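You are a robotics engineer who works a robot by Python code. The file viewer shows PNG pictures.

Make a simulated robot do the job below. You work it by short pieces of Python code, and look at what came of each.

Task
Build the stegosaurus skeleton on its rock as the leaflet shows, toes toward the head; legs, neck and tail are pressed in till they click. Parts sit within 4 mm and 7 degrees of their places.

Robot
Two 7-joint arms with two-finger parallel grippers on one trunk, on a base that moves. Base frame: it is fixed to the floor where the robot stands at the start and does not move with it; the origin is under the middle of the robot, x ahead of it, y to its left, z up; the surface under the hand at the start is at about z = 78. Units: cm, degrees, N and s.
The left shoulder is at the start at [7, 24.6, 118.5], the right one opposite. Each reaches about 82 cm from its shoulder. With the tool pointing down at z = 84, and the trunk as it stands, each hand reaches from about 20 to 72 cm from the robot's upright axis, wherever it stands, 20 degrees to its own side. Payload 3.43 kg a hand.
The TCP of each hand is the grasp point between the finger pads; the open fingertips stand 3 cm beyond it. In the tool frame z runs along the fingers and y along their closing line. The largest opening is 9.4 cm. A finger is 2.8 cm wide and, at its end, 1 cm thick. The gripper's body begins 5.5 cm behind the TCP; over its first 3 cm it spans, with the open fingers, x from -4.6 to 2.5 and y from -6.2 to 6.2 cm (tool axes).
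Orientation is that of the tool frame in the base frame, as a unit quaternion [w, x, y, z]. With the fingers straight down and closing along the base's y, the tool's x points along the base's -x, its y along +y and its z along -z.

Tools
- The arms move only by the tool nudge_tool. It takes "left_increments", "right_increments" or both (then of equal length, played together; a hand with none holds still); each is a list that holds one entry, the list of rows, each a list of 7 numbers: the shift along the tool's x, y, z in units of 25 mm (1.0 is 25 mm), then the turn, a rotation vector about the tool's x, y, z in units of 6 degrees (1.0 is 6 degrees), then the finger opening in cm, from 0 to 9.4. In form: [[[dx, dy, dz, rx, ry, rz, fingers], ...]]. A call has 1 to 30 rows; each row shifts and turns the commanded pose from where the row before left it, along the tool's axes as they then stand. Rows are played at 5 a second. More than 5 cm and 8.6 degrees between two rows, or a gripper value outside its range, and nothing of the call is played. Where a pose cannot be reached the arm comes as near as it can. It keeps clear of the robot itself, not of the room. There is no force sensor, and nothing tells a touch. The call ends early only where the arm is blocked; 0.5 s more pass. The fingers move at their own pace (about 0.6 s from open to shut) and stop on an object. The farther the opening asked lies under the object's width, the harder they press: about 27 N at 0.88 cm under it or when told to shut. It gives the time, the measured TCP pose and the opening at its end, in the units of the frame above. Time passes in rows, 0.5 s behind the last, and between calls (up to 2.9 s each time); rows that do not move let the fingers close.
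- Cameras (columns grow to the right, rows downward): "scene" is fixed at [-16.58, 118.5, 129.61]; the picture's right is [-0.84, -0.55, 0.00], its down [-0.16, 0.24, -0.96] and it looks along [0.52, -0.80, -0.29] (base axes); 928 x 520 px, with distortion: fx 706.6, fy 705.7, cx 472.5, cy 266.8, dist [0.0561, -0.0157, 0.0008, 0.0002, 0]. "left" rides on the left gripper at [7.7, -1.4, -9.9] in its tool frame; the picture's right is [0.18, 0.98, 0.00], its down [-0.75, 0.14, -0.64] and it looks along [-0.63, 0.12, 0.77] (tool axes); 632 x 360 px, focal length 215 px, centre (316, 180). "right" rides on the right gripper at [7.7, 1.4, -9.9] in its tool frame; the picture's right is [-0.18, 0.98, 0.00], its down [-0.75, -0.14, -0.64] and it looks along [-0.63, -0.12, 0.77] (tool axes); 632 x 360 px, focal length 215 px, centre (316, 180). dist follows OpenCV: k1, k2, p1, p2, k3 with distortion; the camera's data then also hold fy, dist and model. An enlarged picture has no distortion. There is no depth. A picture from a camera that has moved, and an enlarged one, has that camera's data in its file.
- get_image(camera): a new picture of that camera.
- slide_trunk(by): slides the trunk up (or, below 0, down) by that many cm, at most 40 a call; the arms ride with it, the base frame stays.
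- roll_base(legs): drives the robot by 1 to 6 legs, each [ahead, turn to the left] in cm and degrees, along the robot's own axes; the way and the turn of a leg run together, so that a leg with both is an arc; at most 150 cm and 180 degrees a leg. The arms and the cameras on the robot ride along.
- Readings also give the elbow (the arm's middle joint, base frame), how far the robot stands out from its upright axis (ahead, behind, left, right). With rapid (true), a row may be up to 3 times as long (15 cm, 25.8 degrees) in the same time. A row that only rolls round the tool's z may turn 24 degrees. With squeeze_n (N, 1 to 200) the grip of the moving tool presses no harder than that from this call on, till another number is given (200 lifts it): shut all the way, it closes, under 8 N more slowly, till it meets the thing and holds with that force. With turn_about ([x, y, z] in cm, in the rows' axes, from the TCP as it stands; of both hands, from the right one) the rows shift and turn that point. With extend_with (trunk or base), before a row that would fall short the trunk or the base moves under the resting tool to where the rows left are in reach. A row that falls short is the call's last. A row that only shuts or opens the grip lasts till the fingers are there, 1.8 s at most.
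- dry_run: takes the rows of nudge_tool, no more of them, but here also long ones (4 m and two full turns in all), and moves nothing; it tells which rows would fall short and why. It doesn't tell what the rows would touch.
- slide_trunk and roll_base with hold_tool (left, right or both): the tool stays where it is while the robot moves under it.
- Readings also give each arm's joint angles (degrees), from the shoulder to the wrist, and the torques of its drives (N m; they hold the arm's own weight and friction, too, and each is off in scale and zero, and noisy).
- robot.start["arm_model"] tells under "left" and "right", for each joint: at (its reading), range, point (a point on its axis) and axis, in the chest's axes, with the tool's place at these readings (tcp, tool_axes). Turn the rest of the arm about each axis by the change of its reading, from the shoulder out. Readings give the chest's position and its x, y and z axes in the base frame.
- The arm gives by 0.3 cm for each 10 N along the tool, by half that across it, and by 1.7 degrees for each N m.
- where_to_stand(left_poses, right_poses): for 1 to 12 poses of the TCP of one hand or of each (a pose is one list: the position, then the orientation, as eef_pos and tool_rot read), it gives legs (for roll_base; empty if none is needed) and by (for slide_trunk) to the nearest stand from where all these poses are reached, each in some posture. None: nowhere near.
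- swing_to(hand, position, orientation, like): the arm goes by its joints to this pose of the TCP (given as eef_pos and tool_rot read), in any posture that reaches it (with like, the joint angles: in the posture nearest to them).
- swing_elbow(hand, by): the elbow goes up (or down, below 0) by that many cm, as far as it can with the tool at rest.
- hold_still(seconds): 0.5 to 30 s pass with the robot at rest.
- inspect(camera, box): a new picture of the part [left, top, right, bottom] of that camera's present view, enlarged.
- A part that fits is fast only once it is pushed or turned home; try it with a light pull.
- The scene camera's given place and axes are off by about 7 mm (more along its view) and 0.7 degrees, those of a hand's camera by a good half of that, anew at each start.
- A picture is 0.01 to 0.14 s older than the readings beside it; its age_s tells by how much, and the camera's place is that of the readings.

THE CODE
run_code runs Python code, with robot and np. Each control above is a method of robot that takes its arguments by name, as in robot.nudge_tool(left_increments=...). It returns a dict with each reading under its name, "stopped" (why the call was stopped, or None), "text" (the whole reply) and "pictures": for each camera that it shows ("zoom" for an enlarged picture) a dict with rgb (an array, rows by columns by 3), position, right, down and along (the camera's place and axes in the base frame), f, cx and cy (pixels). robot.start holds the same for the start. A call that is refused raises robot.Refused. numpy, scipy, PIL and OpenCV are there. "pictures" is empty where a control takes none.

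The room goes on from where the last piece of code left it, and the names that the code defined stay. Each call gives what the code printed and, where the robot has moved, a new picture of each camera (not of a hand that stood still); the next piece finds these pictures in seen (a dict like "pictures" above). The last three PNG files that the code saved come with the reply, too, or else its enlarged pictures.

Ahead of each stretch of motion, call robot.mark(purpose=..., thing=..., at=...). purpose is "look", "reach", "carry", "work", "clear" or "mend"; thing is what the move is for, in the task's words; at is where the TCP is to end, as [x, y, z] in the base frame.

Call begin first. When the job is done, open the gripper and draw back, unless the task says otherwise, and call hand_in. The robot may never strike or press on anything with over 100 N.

Request:
begin()

```text
The code runs in /workdir/runs/start0.
time_s: 0.0
left_eef_pos: [47.43, 16.32, 114.55]
left_tool_rot: [0.0, 0.0, 1.0, 0.0]
left_grip_width: 9.39
left_joint angles: [157.3, 20.4, 29.7, 102.4, -6.8, -81.8, 57.9]
left_joint torques: [12.81, 0.98, 1.49, -7.15, -0.19, 0.2, -0.2]
left_elbow: [19.94, 33.09, 143.25]
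right_eef_pos: [42.86, -28.91, 113.23]
right_tool_rot: [0.0, 0.0, 1.0, -0.001]
right_grip_width: 9.38
right_joint angles: [169.6, -19.3, -18.1, 115.2, 44.8, -73.8, -6.6]
right_joint torques: [8.74, 1.04, -2.88, -6.16, 0.03, -0.02, -0.05]
right_elbow: [14.81, -16.41, 145.25]
trunk travel left (down, up): [-76.5, 7.5]
robot x, y, heading: [-0.05, -0.12, 0.1]
stands out: [53.4, 27.2, 40.6, 35.2]
chest position: [-0.02, -0.1, 118.48]
chest axes: [[1.0, 0.0, -0.0001], [0.0, 1.0, 0.0], [0.0001, 0.0, 1.0]]
at 0 s; pictures: scene, right, left
```

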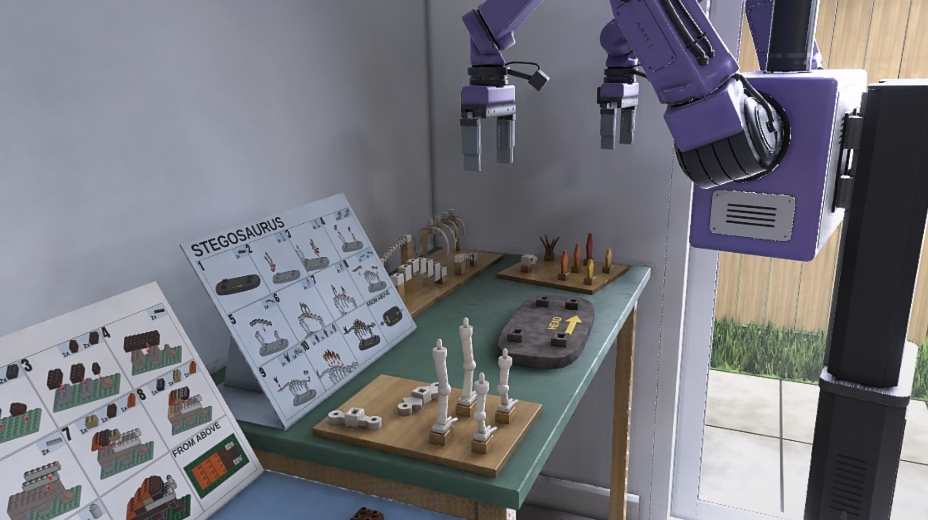

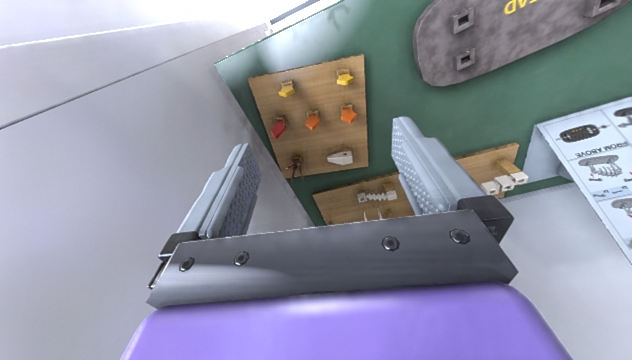

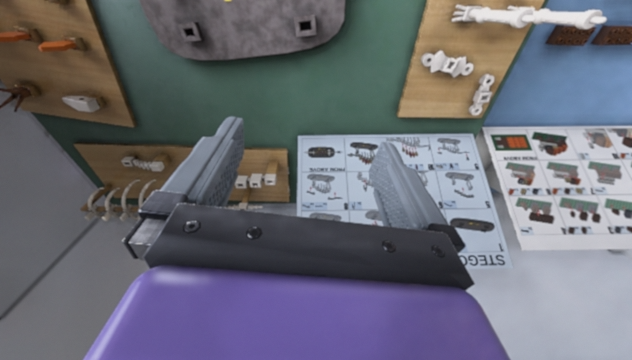

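```python
from PIL import Image
import cv2
def save(p,name):
    Image.fromarray(p['rgb']).save(name)
print(robot.start.keys())
print(robot.start['arm_model'])
r=robot.inspect(camera='scene',box=[170,185,430,435]); save(r['pictures']['zoom'],'leaf.png')
print({k:v for k,v in r['pictures']['zoom'].items() if k!='rgb'}, r['pictures']['zoom']['rgb'].shape)
print(r['text'])
```

```text
dict_keys(['stopped', 'text', 'time_s', 'left_eef_pos', 'left_tool_rot', 'left_grip_width', 'left_joint angles', 'left_joint torques', 'left_elbow', 'right_eef_pos', 'right_tool_rot', 'right_grip_width', 'right_joint angles', 'right_joint torques', 'right_elbow', 'trunk travel left (down, up)', 'robot x, y, heading', 'stands out', 'chest position', 'chest axes', 'pictures', 'arm_model'])
{'left': {'at': [157.33, 20.37, 29.74, 102.39, -6.81, -81.79, 57.94], 'range': [[-66.0, 170.0], [-23.0, 147.0], [-147.0, 147.0], [2.0, 144.0], [-164.0, 164.0], [-164.0, 164.0], [-172.0, 172.0]], 'point': [[6.99, 17.7, 0.01], [6.99, 24.63, 0.01], [10.12, 27.65, 7.52], [20.02, 33.32, 24.54], [29.86, 28.38, 23.11], [47.37, 16.35, 15.0], [47.38, 16.35, 9.5]], 'axis': [[0.0, -1.0, 0.0], [-0.9228, 0.0, 0.3853], [-0.3613, -0.3481, -0.8651], [0.3413, 0.814, -0.47], [-0.77, 0.5289, 0.3568], [-0.734, -0.46, 0.4997], [-0.0006, 0.0, 1.0]], 'slides': [False, False, False, False, False, False, False], 'tcp': [47.39, 16.35, -4.0], 'tool_axes': [[-1.0, -0.0004, -0.0006], [-0.0004, 1.0, 0.0], [0.0006, 0.0, -1.0]]}, 'right': {'at': [169.6, -19.25, -18.15, 115.18, 44.8, -73.81, -6.64], 'range': [[-66.0, 170.0], [-23.0, 147.0], [-147.0, 147.0], [2.0, 144.0], [-164.0, 164.0], [-164.0, 164.0], [-172.0, 172.0]], 'point': [[6.99, -17.71, 0.01], [6.99, -24.63, 0.01], [8.46, -21.77, 8.07], [14.74, -15.96, 26.69], [24.86, -19.79, 24.18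], [42.83, -29.04, 13.74], [42.84, -29.04, 8.24]], 'axis': [[0.0, -1.0, 0.0], [0.9836, 0.0, -0.1804], [0.1703, 0.3297, 0.9286], [0.2498, 0.8971, -0.3643], [0.7902, -0.4064, -0.4588], [-0.0998, -0.8602, -0.5001], [0.0005, -0.0001, -1.0]], 'slides': [False, False, False, False, False, False, False], 'tcp': [42.84, -29.04, -5.26], 'tool_axes': [[-1.0, -0.0002, -0.0005], [-0.0002, 1.0, -0.0001], [0.0005, -0.0001, -1.0]]}}
{'position': array([-16.58, 118.5 , 129.61]), 'right': array([-0.8372, -0.547 ,  0.    ]), 'down': array([-0.1563,  0.2393, -0.9583]), 'along': array([ 0.5241, -0.8022, -0.2858]), 'f': 1467.8, 'cx': 819.0, 'cy': 169.8, 'age_s': 0.024} (518, 928, 3)
2.08 times; it has an f, cx and cy of its own
at 0 s; pictures: leaf.png
```

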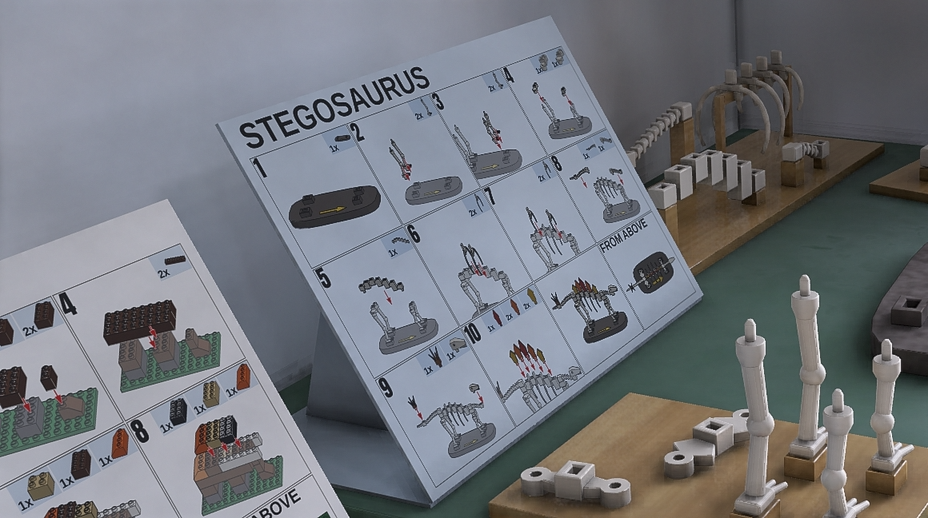

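```python
def zoom(cam,box,name=None):
    r=robot.inspect(camera=cam,box=list(map(float,box))); p=r['pictures']['zoom']
    if name: save(p,name)
    return p
# mosaic of leaflet at 6x, rectified
W,H=928,520
def mosaic(cam,x0,y0,x1,y1,s=6):
    base=robot.start['pictures'][cam]
    tiles=[]
    bw,bh=(928/6,520/6) if cam=='scene' else (632/6,360/6)
    y=y0
    while y<y1:
        x=x0
        while x<x1:
            tiles.append(zoom(cam,[x,y,x+bw,y+bh]))
            x+=bw*0.9
        y+=bh*0.9
    return tiles
tiles=mosaic('scene',175,190,420,432)
for t in tiles: print(t['f'],t['cx'],t['cy'],t['rgb'].shape)
```

```text
4229.9 1772.5 459.0 (518, 928, 3)
4221.9 946.3 459.1 (518, 928, 3)
4229.9 1772.2 -6.5 (518, 928, 3)
4221.9 946.3 -7.0 (518, 928, 3)
4225.9 1769.5 -469.1 (518, 928, 3)
4234.0 947.4 -473.5 (518, 928, 3)
4234.0 1769.0 -931.5 (518, 928, 3)
4258.4 949.2 -942.9 (518, 928, 3)
at 0 s; pictures: 008_zoom.png, 009_zoom.png, 010_zoom.png
```

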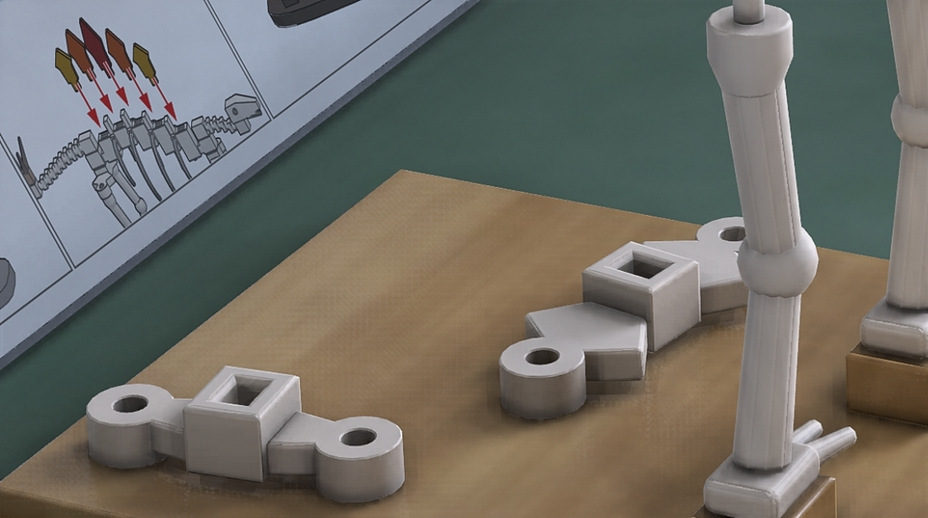

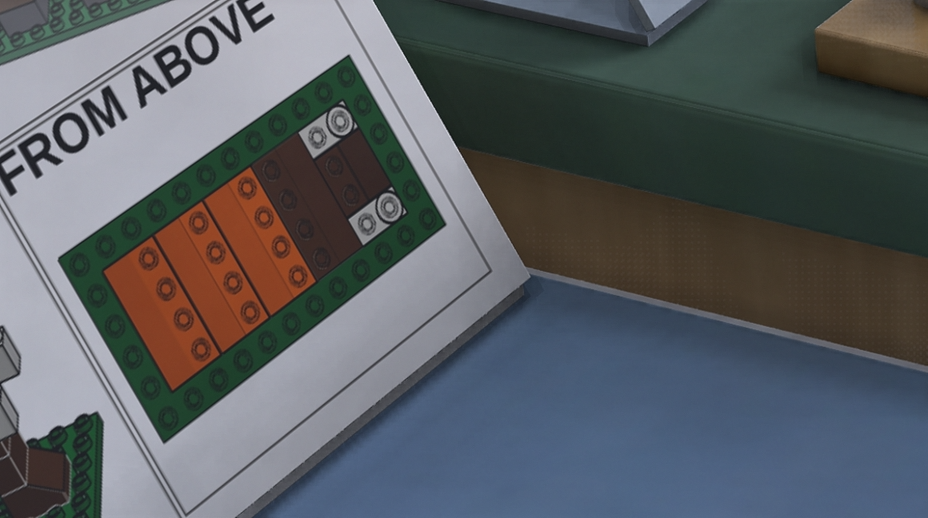

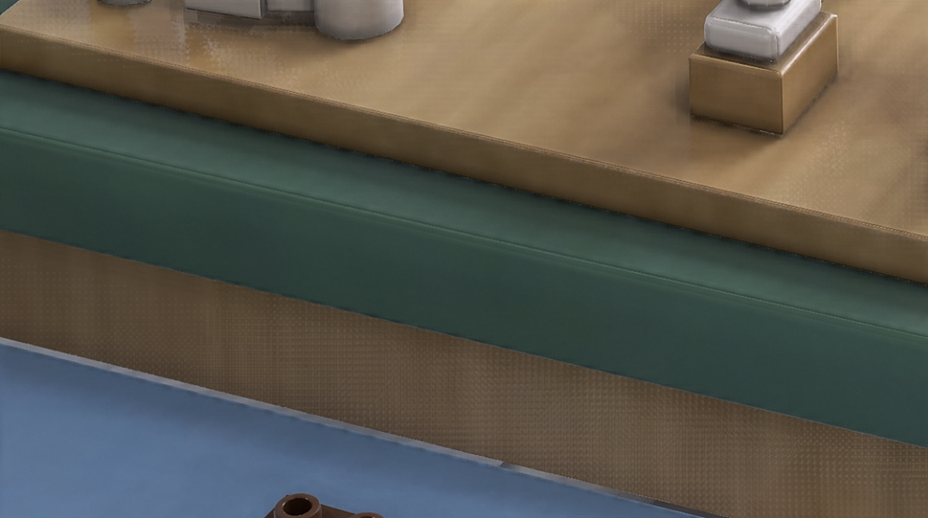

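```python
def stitch(tiles,f=4230):
    xs=[(-t['cx'])/t['f']*f for t in tiles]; ys=[(-t['cy'])/t['f']*f for t in tiles]
    x0,y0=min(xs),min(ys)
    h,w=tiles[0]['rgb'].shape[:2]
    Wd=int(max(xs)-x0+w+10); Hd=int(max(ys)-y0+h+10)
    out=np.zeros((Hd,Wd,3),np.uint8)
    for t in tiles:
        s=f/t['f']
        M=np.array([[s,0,-t['cx']*s-x0],[0,s,-t['cy']*s-y0]])
        im=cv2.warpAffine(t['rgb'],M,(Wd,Hd),flags=cv2.INTER_CUBIC)
        m=cv2.warpAffine(np.ones((h,w),np.uint8),M,(Wd,Hd),flags=cv2.INTER_NEAREST)
        m=cv2.erode(m,np.ones((5,5),np.uint8))
        out[m>0]=im[m>0]
    p={k:tiles[0][k] for k in ['position','right','down','along']}
    p.update(rgb=out,f=f,cx=-x0,cy=-y0)
    return p
L=stitch(tiles)
print(L['rgb'].shape,L['cx'],L['cy'])
# corners in leaf.png
def conv(uv): return [(uv[0]-819.0)/1467.8*4230+L['cx'],(uv[1]-169.8)/1467.8*4230+L['cy']]
src=np.float32([conv(u) for u in [(218,124),(551,15),(704,298),(434,502)]])
dst=np.float32([(0,0),(2400,0),(2400,1900),(0,1900)])
Hm=cv2.getPerspectiveTransform(src,dst)
R=cv2.warpPerspective(L['rgb'],Hm,(2400,1900),flags=cv2.INTER_CUBIC)
R=np.clip(R.astype(float)*1.5,0,255).astype(np.uint8)
Image.fromarray(R[200:850]).resize((1920,520)).save('row1.png')
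Image.fromarray(R[750:1400]).resize((1920,520)).save('row2.png')
Image.fromarray(R[1250:1900]).resize((1920,520)).save('row3.png')
```

```text
(1924, 1767, 3) 1772.541904063926 459.9808143253038
at 0 s; pictures: row1.png, row2.png, row3.png
```

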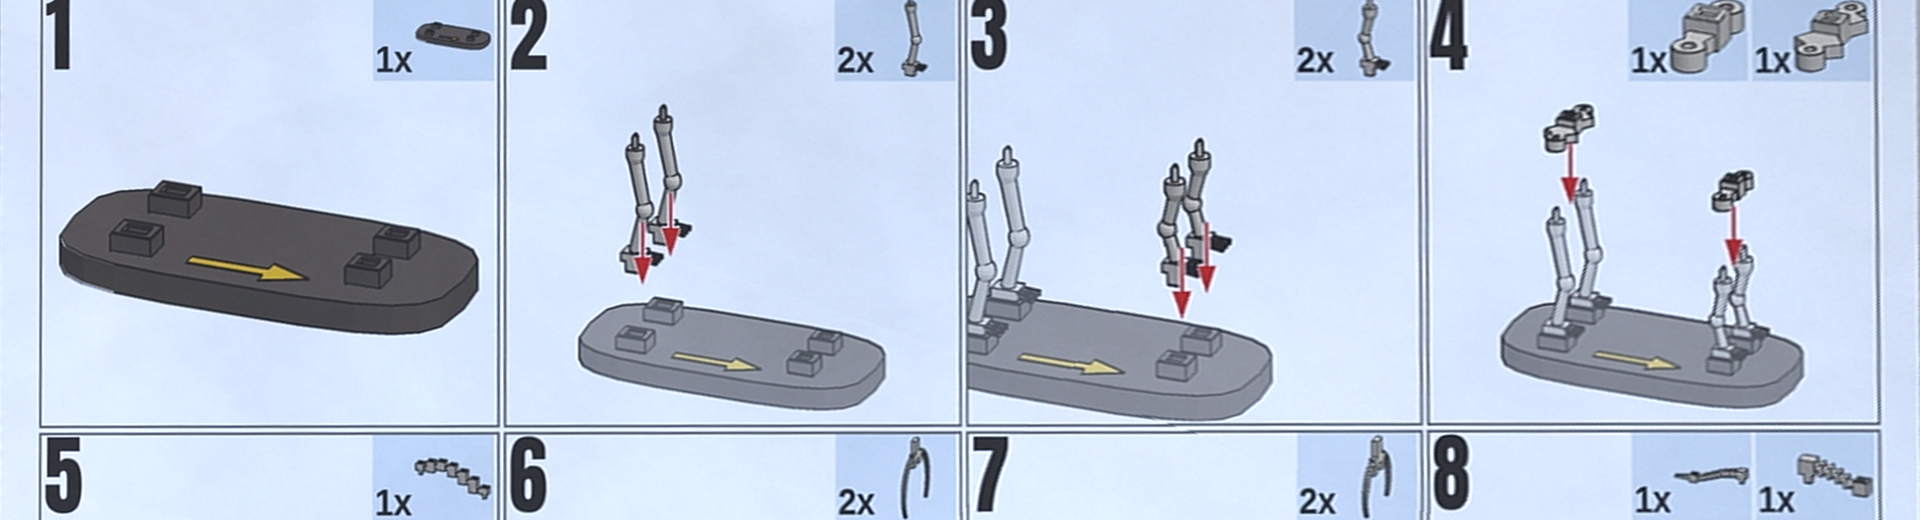

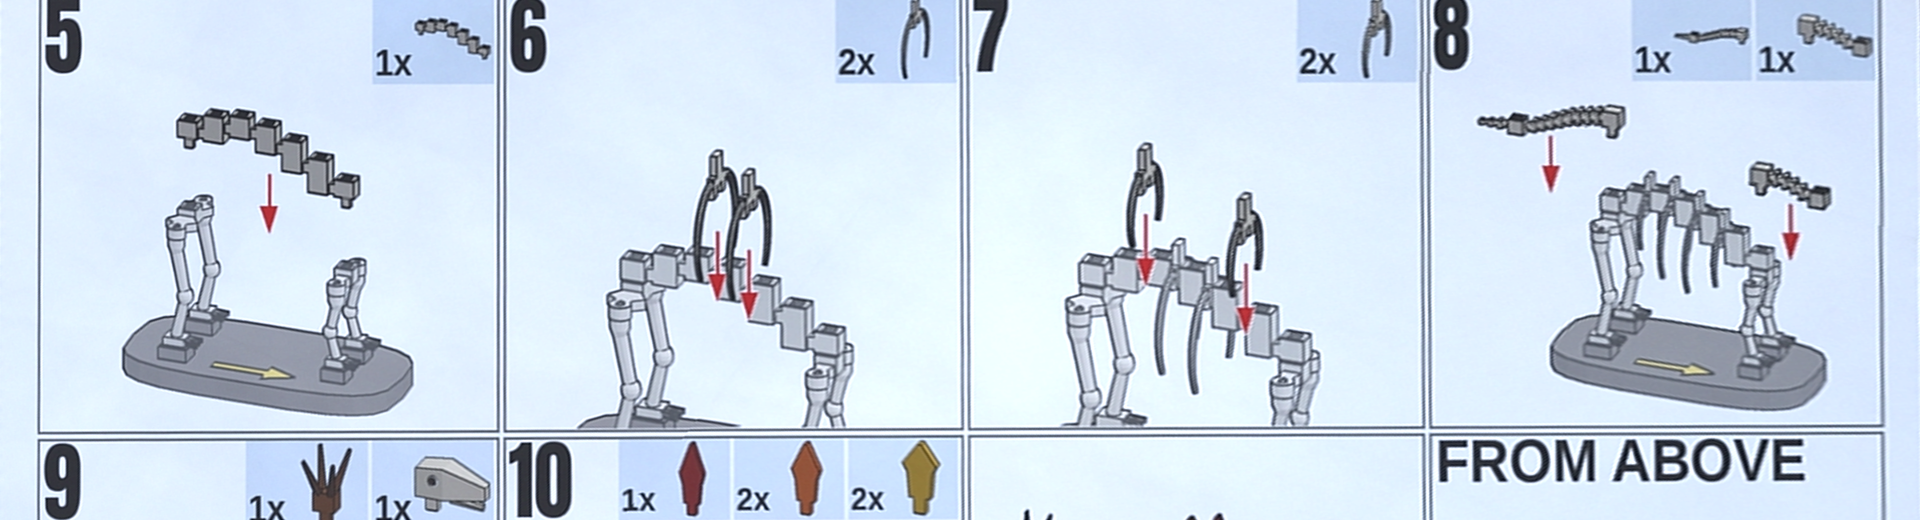

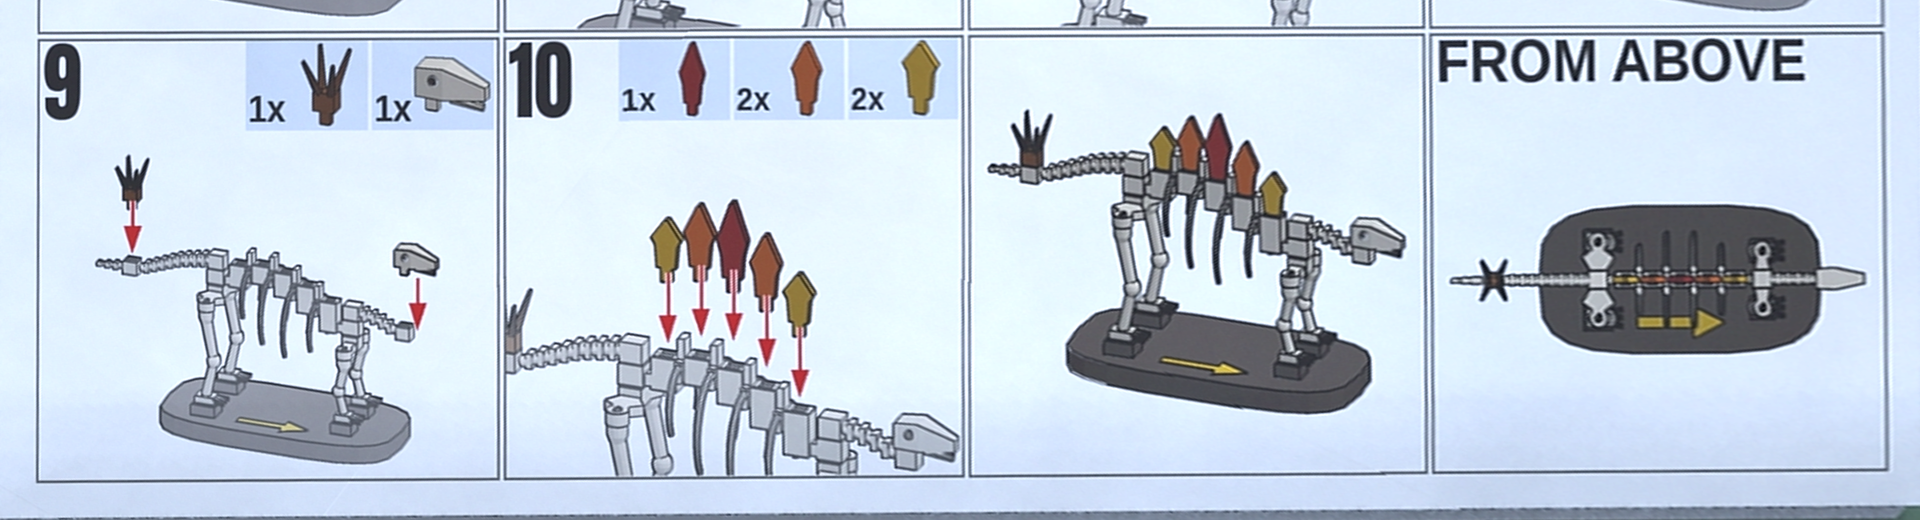

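```python
Image.fromarray(R[720:1300,20:1210]).resize((1785,870),Image.LANCZOS).save('p56.png')
Image.fromarray(R[720:1300,1200:2390]).resize((1785,870),Image.LANCZOS).save('p78.png')
Image.fromarray(R[1280:1860,1200:2390]).resize((1785,870),Image.LANCZOS).save('p1112.png')
```

```text
at 0 s; pictures: p56.png, p78.png, p1112.png
```

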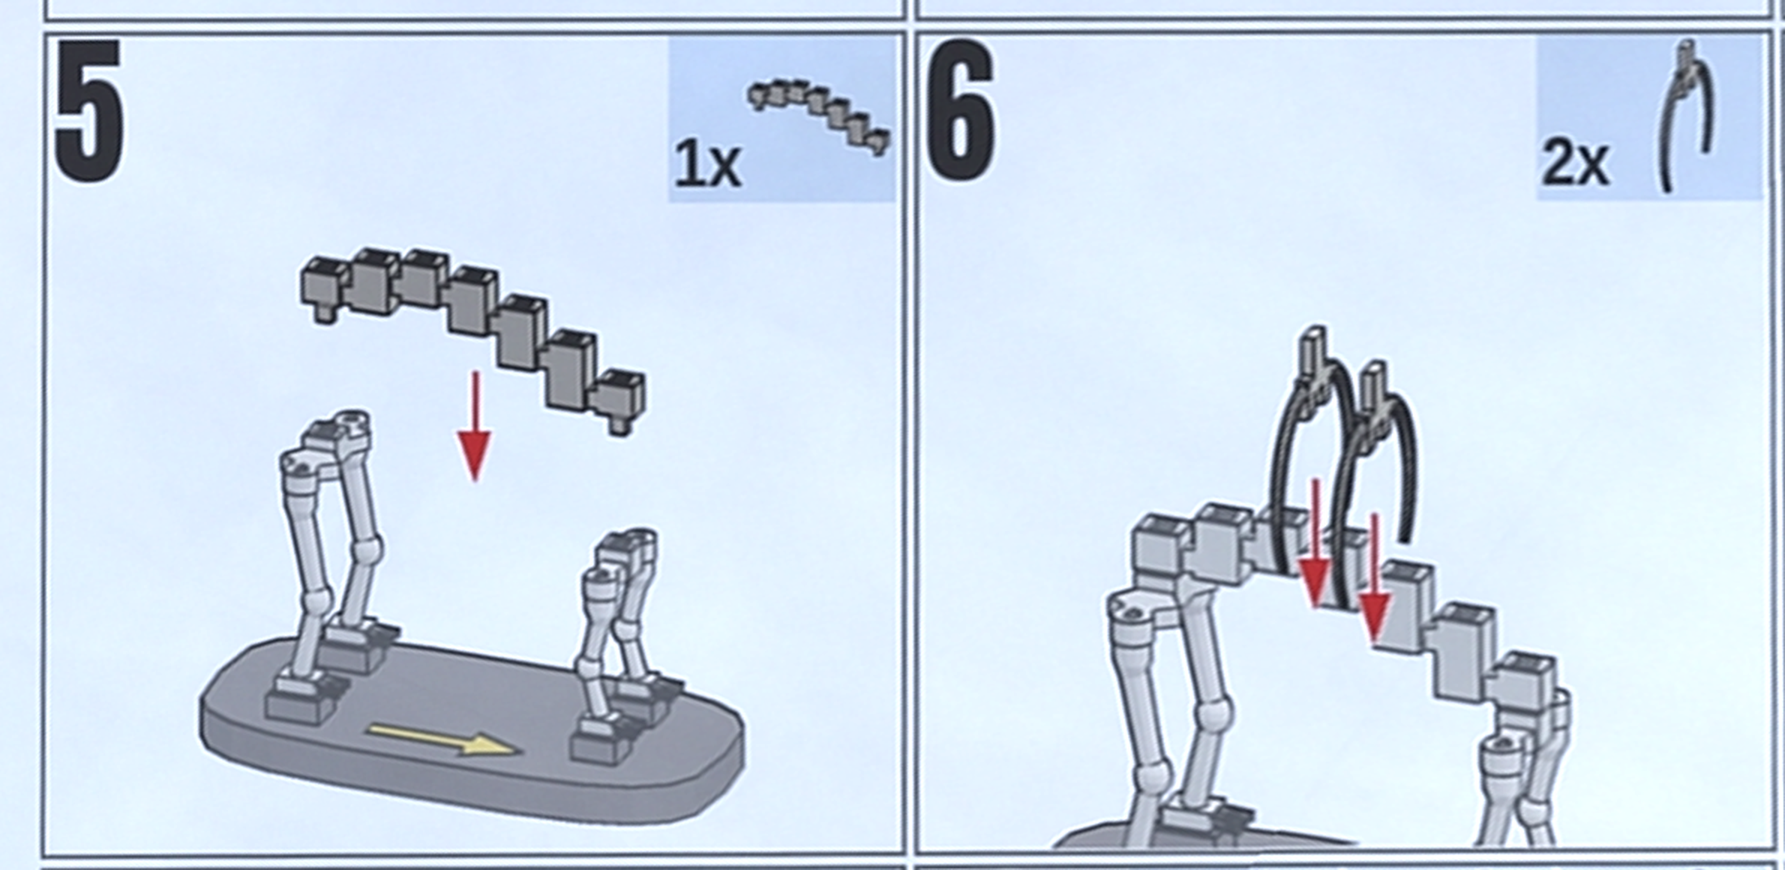

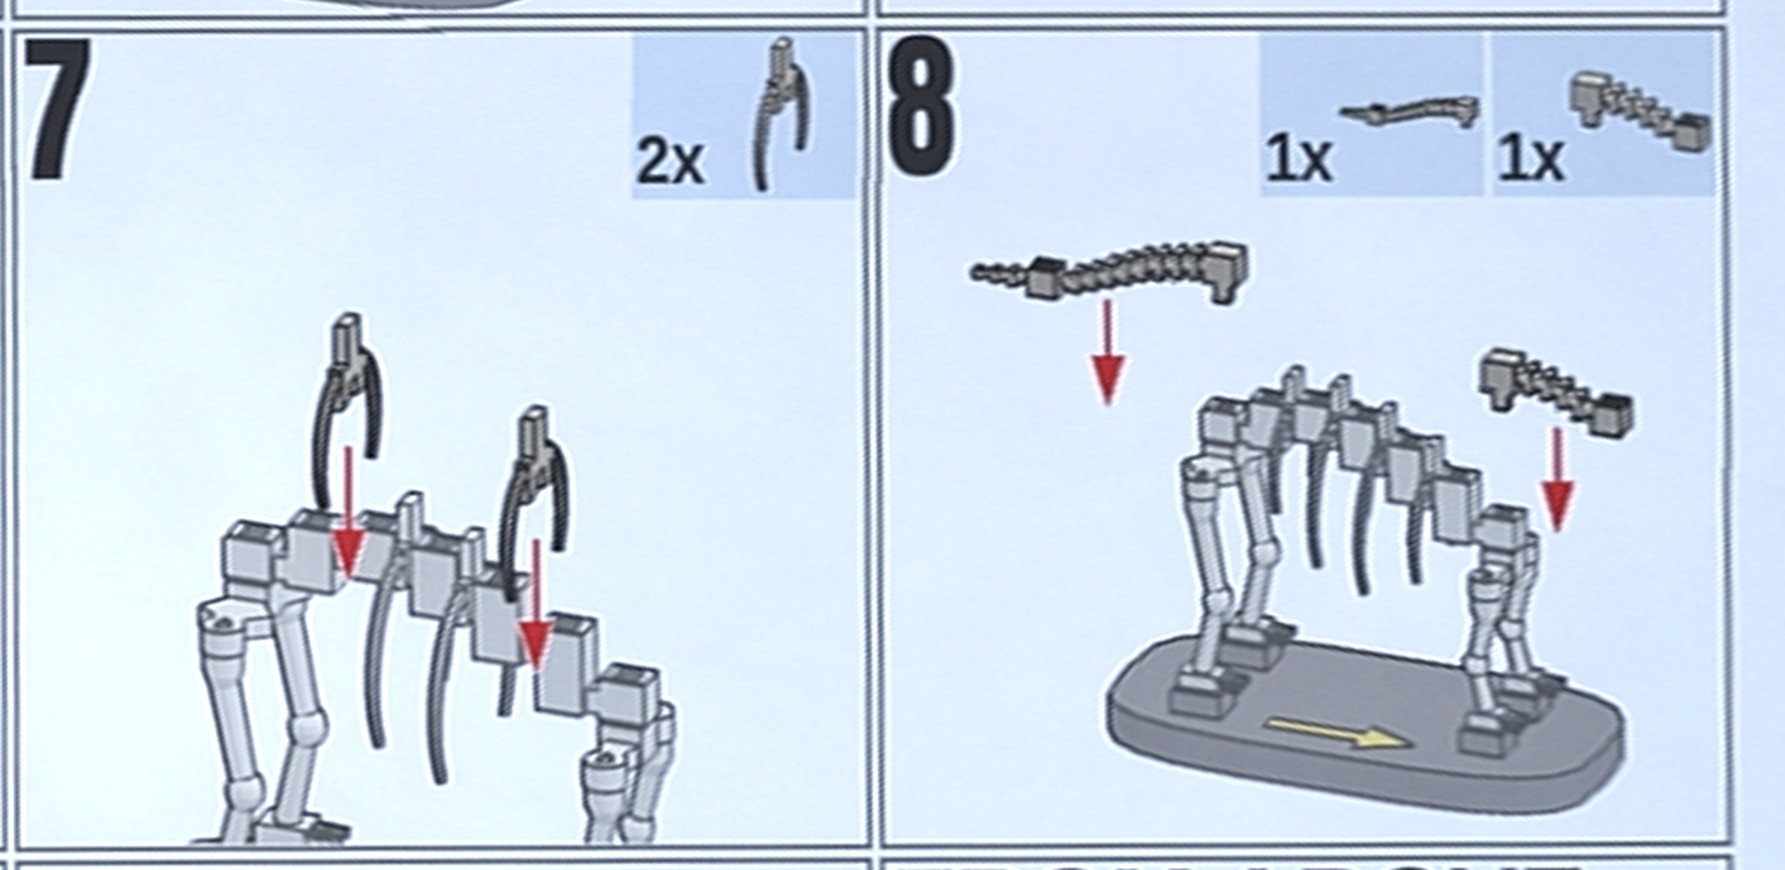

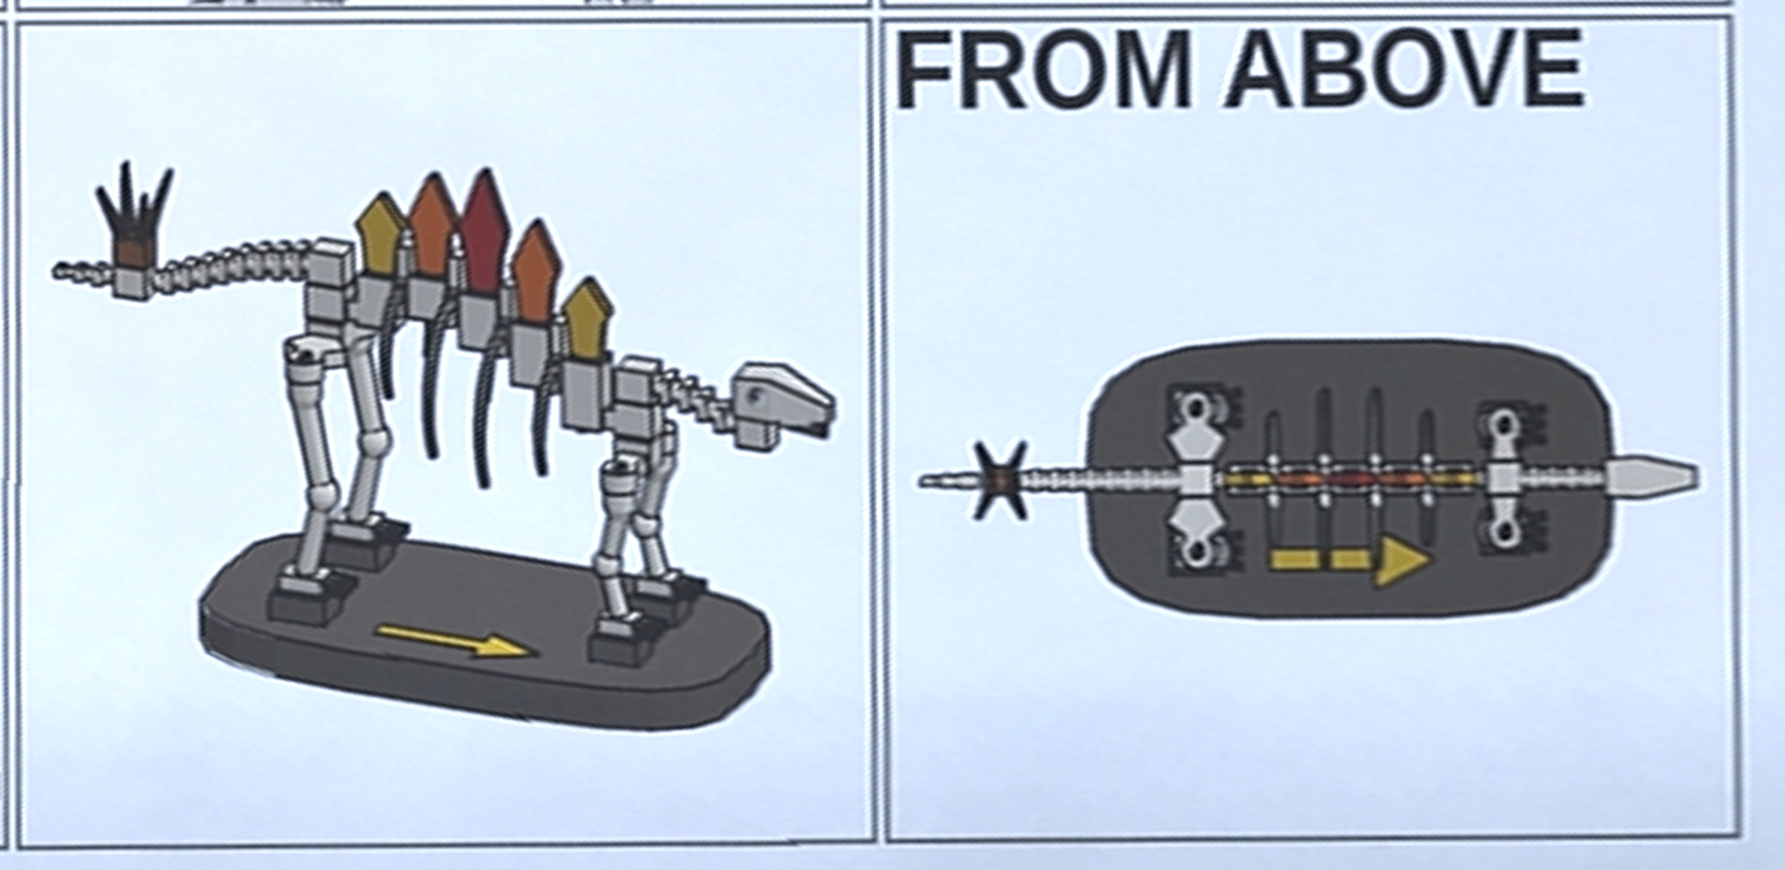

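```python
S_legs=stitch(mosaic('scene',305,305,545,480)); save(S_legs,'S_legs.png')
S_far=stitch(mosaic('scene',360,200,635,320)); save(S_far,'S_far.png')
S_rock=stitch(mosaic('scene',480,285,600,370)); save(S_rock,'S_rock.png')
for s in (S_legs,S_far,S_rock): print(s['rgb'].shape,s['cx'],s['cy'])
```

```text
Traceback (most recent call last):
  File "code5", line 2, in <module>
    S_legs=stitch(mosaic('scene',305,305,545,480)); save(S_legs,'S_legs.png')
                  ~~~~~~^^^^^^^^^^^^^^^^^^^^^^^^^
  File "code2", line 16, in mosaic
    tiles.append(zoom(cam,[x,y,x+bw,y+bh]))
                 ~~~~^^^^^^^^^^^^^^^^^^^^^
  File "code2", line 3, in zoom
    r=robot.inspect(camera=cam,box=list(map(float,box))); p=r['pictures']['zoom']
Refused: 547.6666666666666 is not a number from 0 to 520
at 0 s; pictures: 012_zoom.png, 013_zoom.png, 014_zoom.png
```

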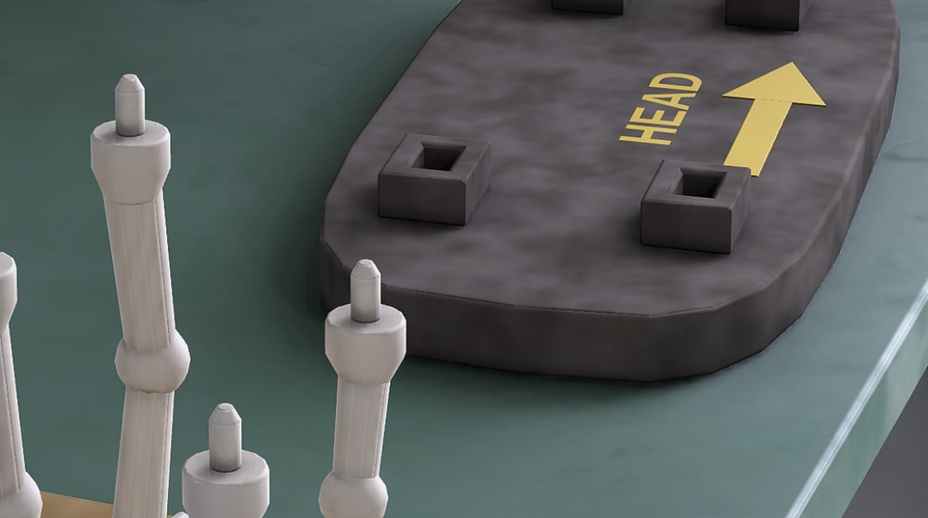

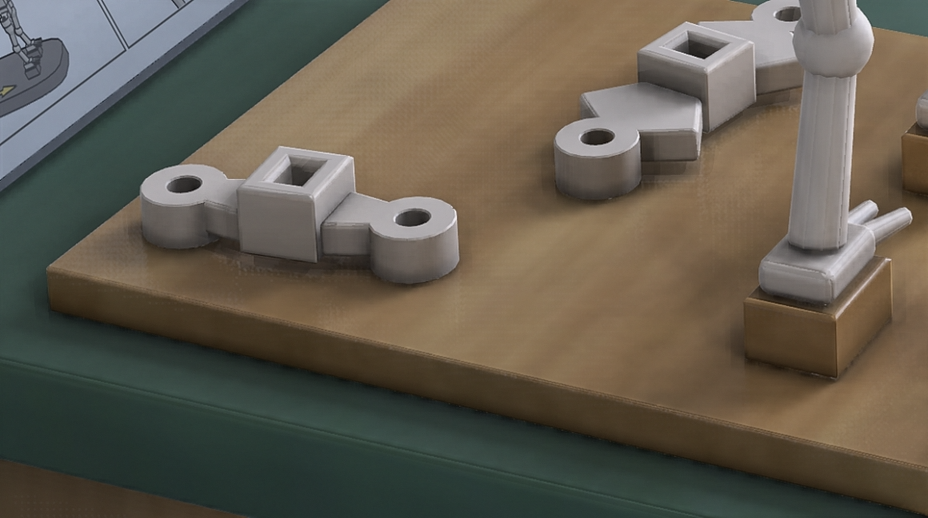

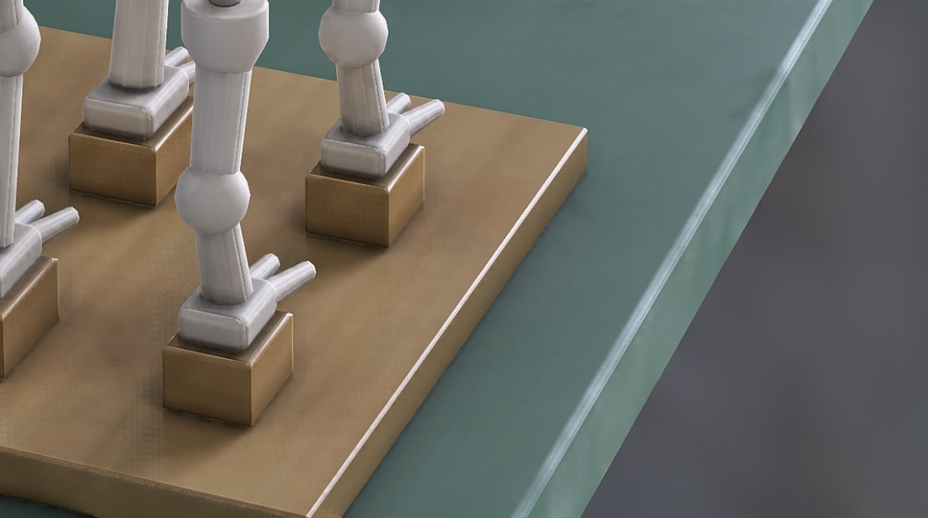

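```python
def mosaic(cam,x0,y0,x1,y1,s=6):
    Wc,Hc=(928,520) if cam=='scene' else (632,360)
    bw,bh=Wc/s,Hc/s
    nx=max(1,int(np.ceil((x1-x0-bw)/(bw*0.92)))+1); ny=max(1,int(np.ceil((y1-y0-bh)/(bh*0.9)))+1)
    tiles=[]
    for y in np.linspace(y0,max(y0,y1-bh),ny):
        for x in np.linspace(x0,max(x0,x1-bw),nx):
            x=min(max(x,0),Wc-bw); yy=min(max(y,0),Hc-bh)
            tiles.append(zoom(cam,[x,yy,min(Wc,x+bw),min(Hc,yy+bh)]))
    return tiles
def big(cam,box,name=None,s=6):
    t=mosaic(cam,*box,s=s)
    p=stitch(t,f=t[0]['f'])
    if name: save(p,name)
    return p
S_legs=big('scene',[305,305,560,480],'S_legs.png')
S_far=big('scene',[360,200,640,320],'S_far.png')
S_rock=big('scene',[470,285,624,371],'S_rock.png')
for s in (S_legs,S_far,S_rock): print(s['rgb'].shape,s['f'],s['cx'],s['cy'])
```

```text
(1054, 1538, 3) 4221.9 1000.8 -227.5
(727, 1684, 3) 4221.9 673.5 399.4
(528, 938, 3) 4225.9 17.3 -108.7
at 0 s; pictures: S_legs.png, S_far.png, S_rock.png
```

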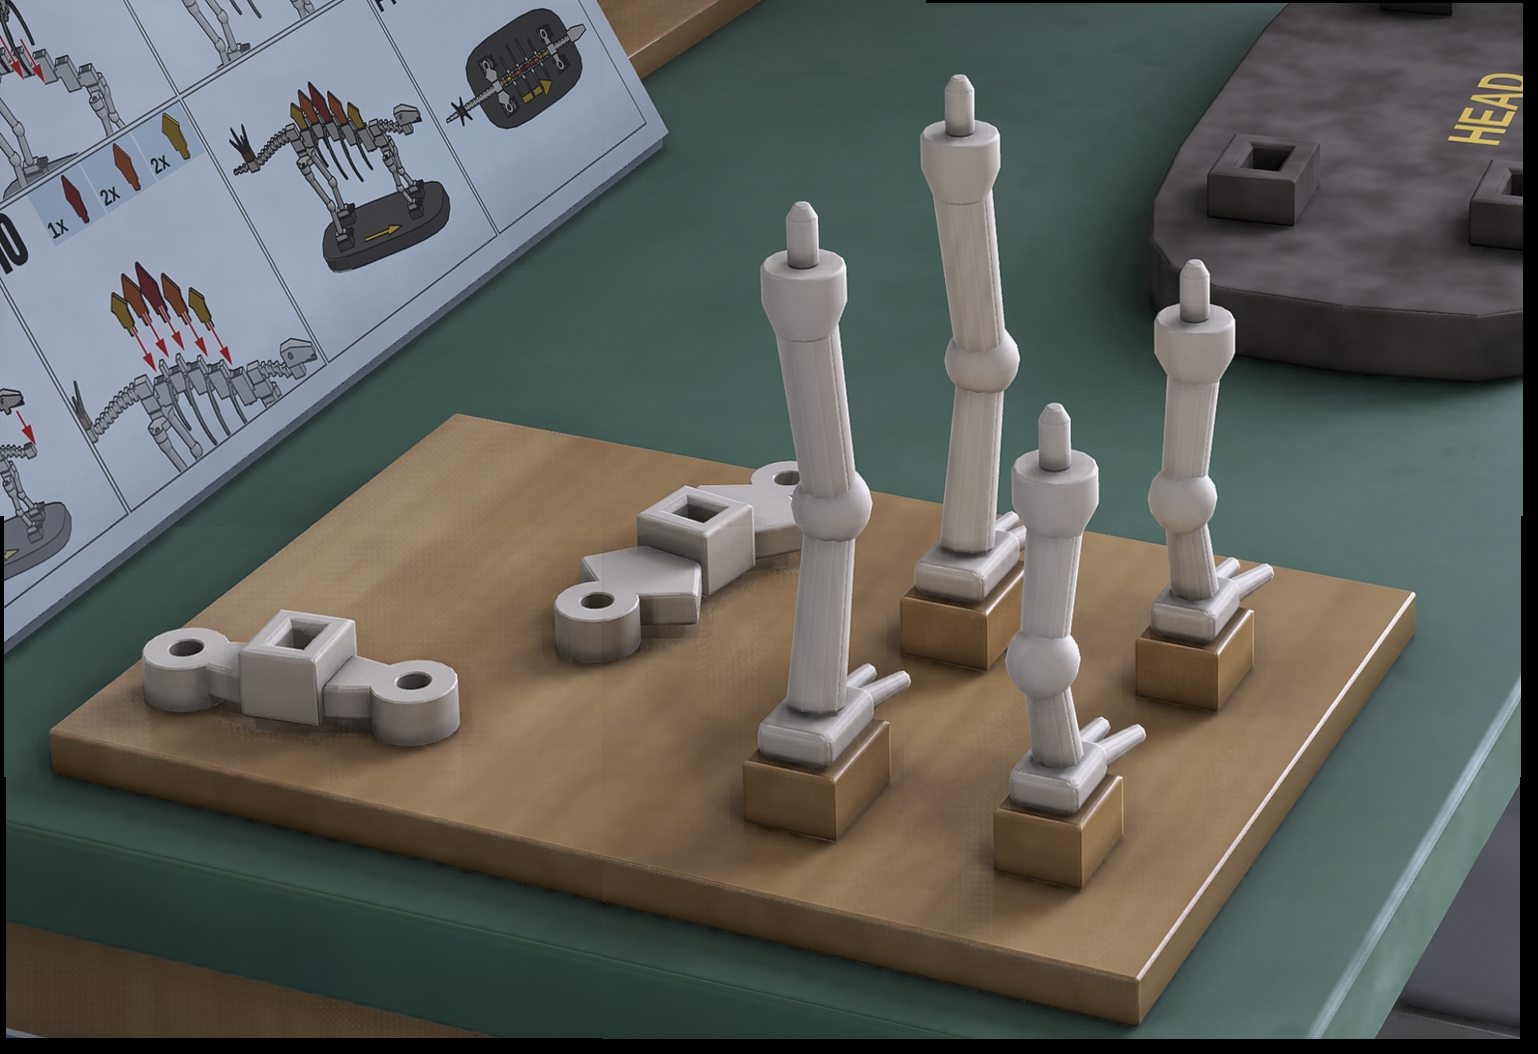

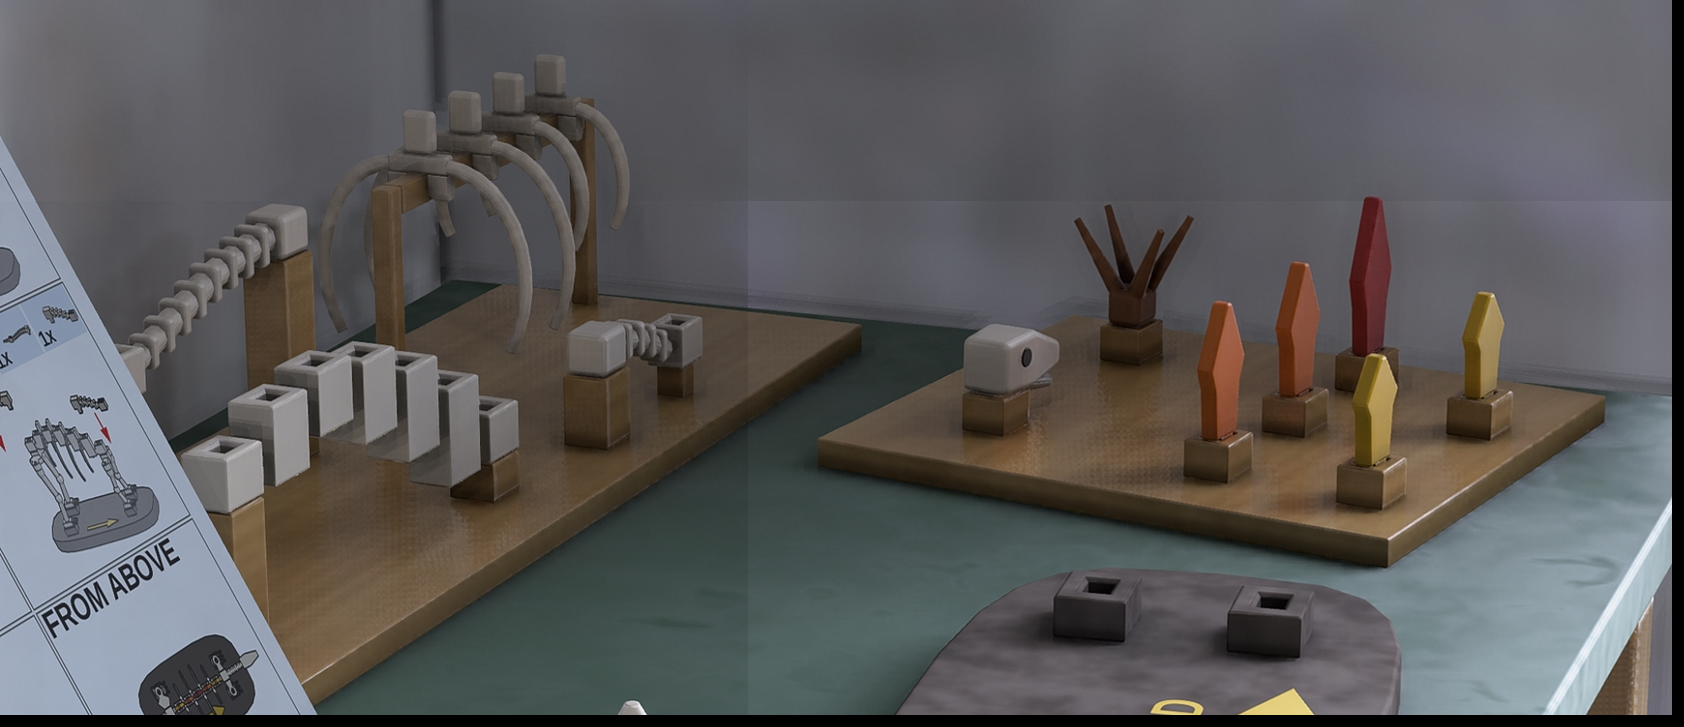

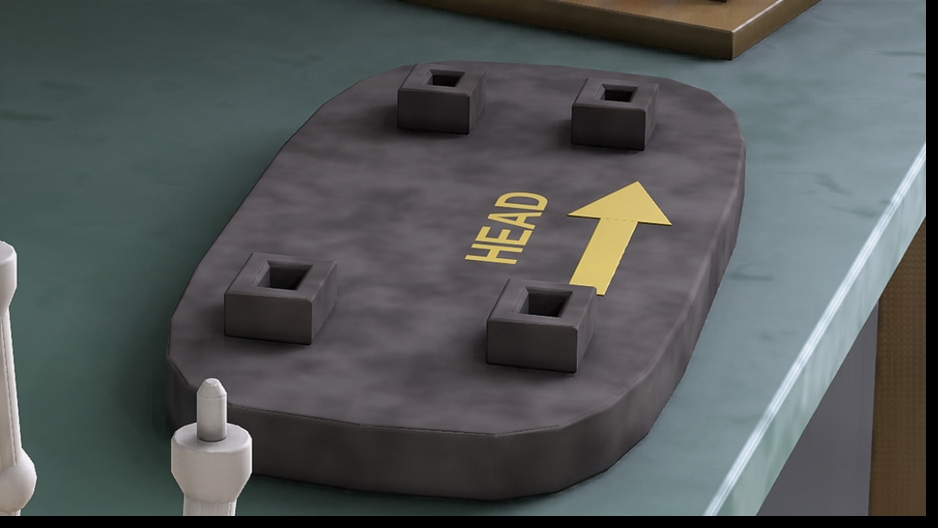

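```python
L0a=big('left',[395,0,632,130],'L0a.png',s=5)
L0b=big('left',[0,0,350,230],'L0b.png',s=4)
R0=big('right',[230,0,632,230],'R0.png',s=4)
for s in (L0a,L0b,R0): print(s['rgb'].shape,s['f'],s['cx'],s['cy'],s['position'],s['right'],s['down'],s['along'])
```

```text
(660, 1195, 3) 1075.9 -395.0 900.0 [ 39.65  14.95 124.41] [-0.1851  0.9827  0.0013] [0.7538 0.1412 0.6418] [ 0.6305  0.1199 -0.767 ]
(930, 1410, 3) 860.7 1264.0 720.0 [ 39.65  14.95 124.41] [-0.1851  0.9827  0.0013] [0.7538 0.1412 0.6418] [ 0.6305  0.1199 -0.767 ]
(930, 1618, 3) 860.7 344.0 720.0 [ 35.25 -27.78 123.16] [ 0.1837  0.9829 -0.    ] [ 0.7526 -0.1406  0.6433] [ 0.6323 -0.1182 -0.7656]
at 0 s; pictures: L0a.png, L0b.png, R0.png
```

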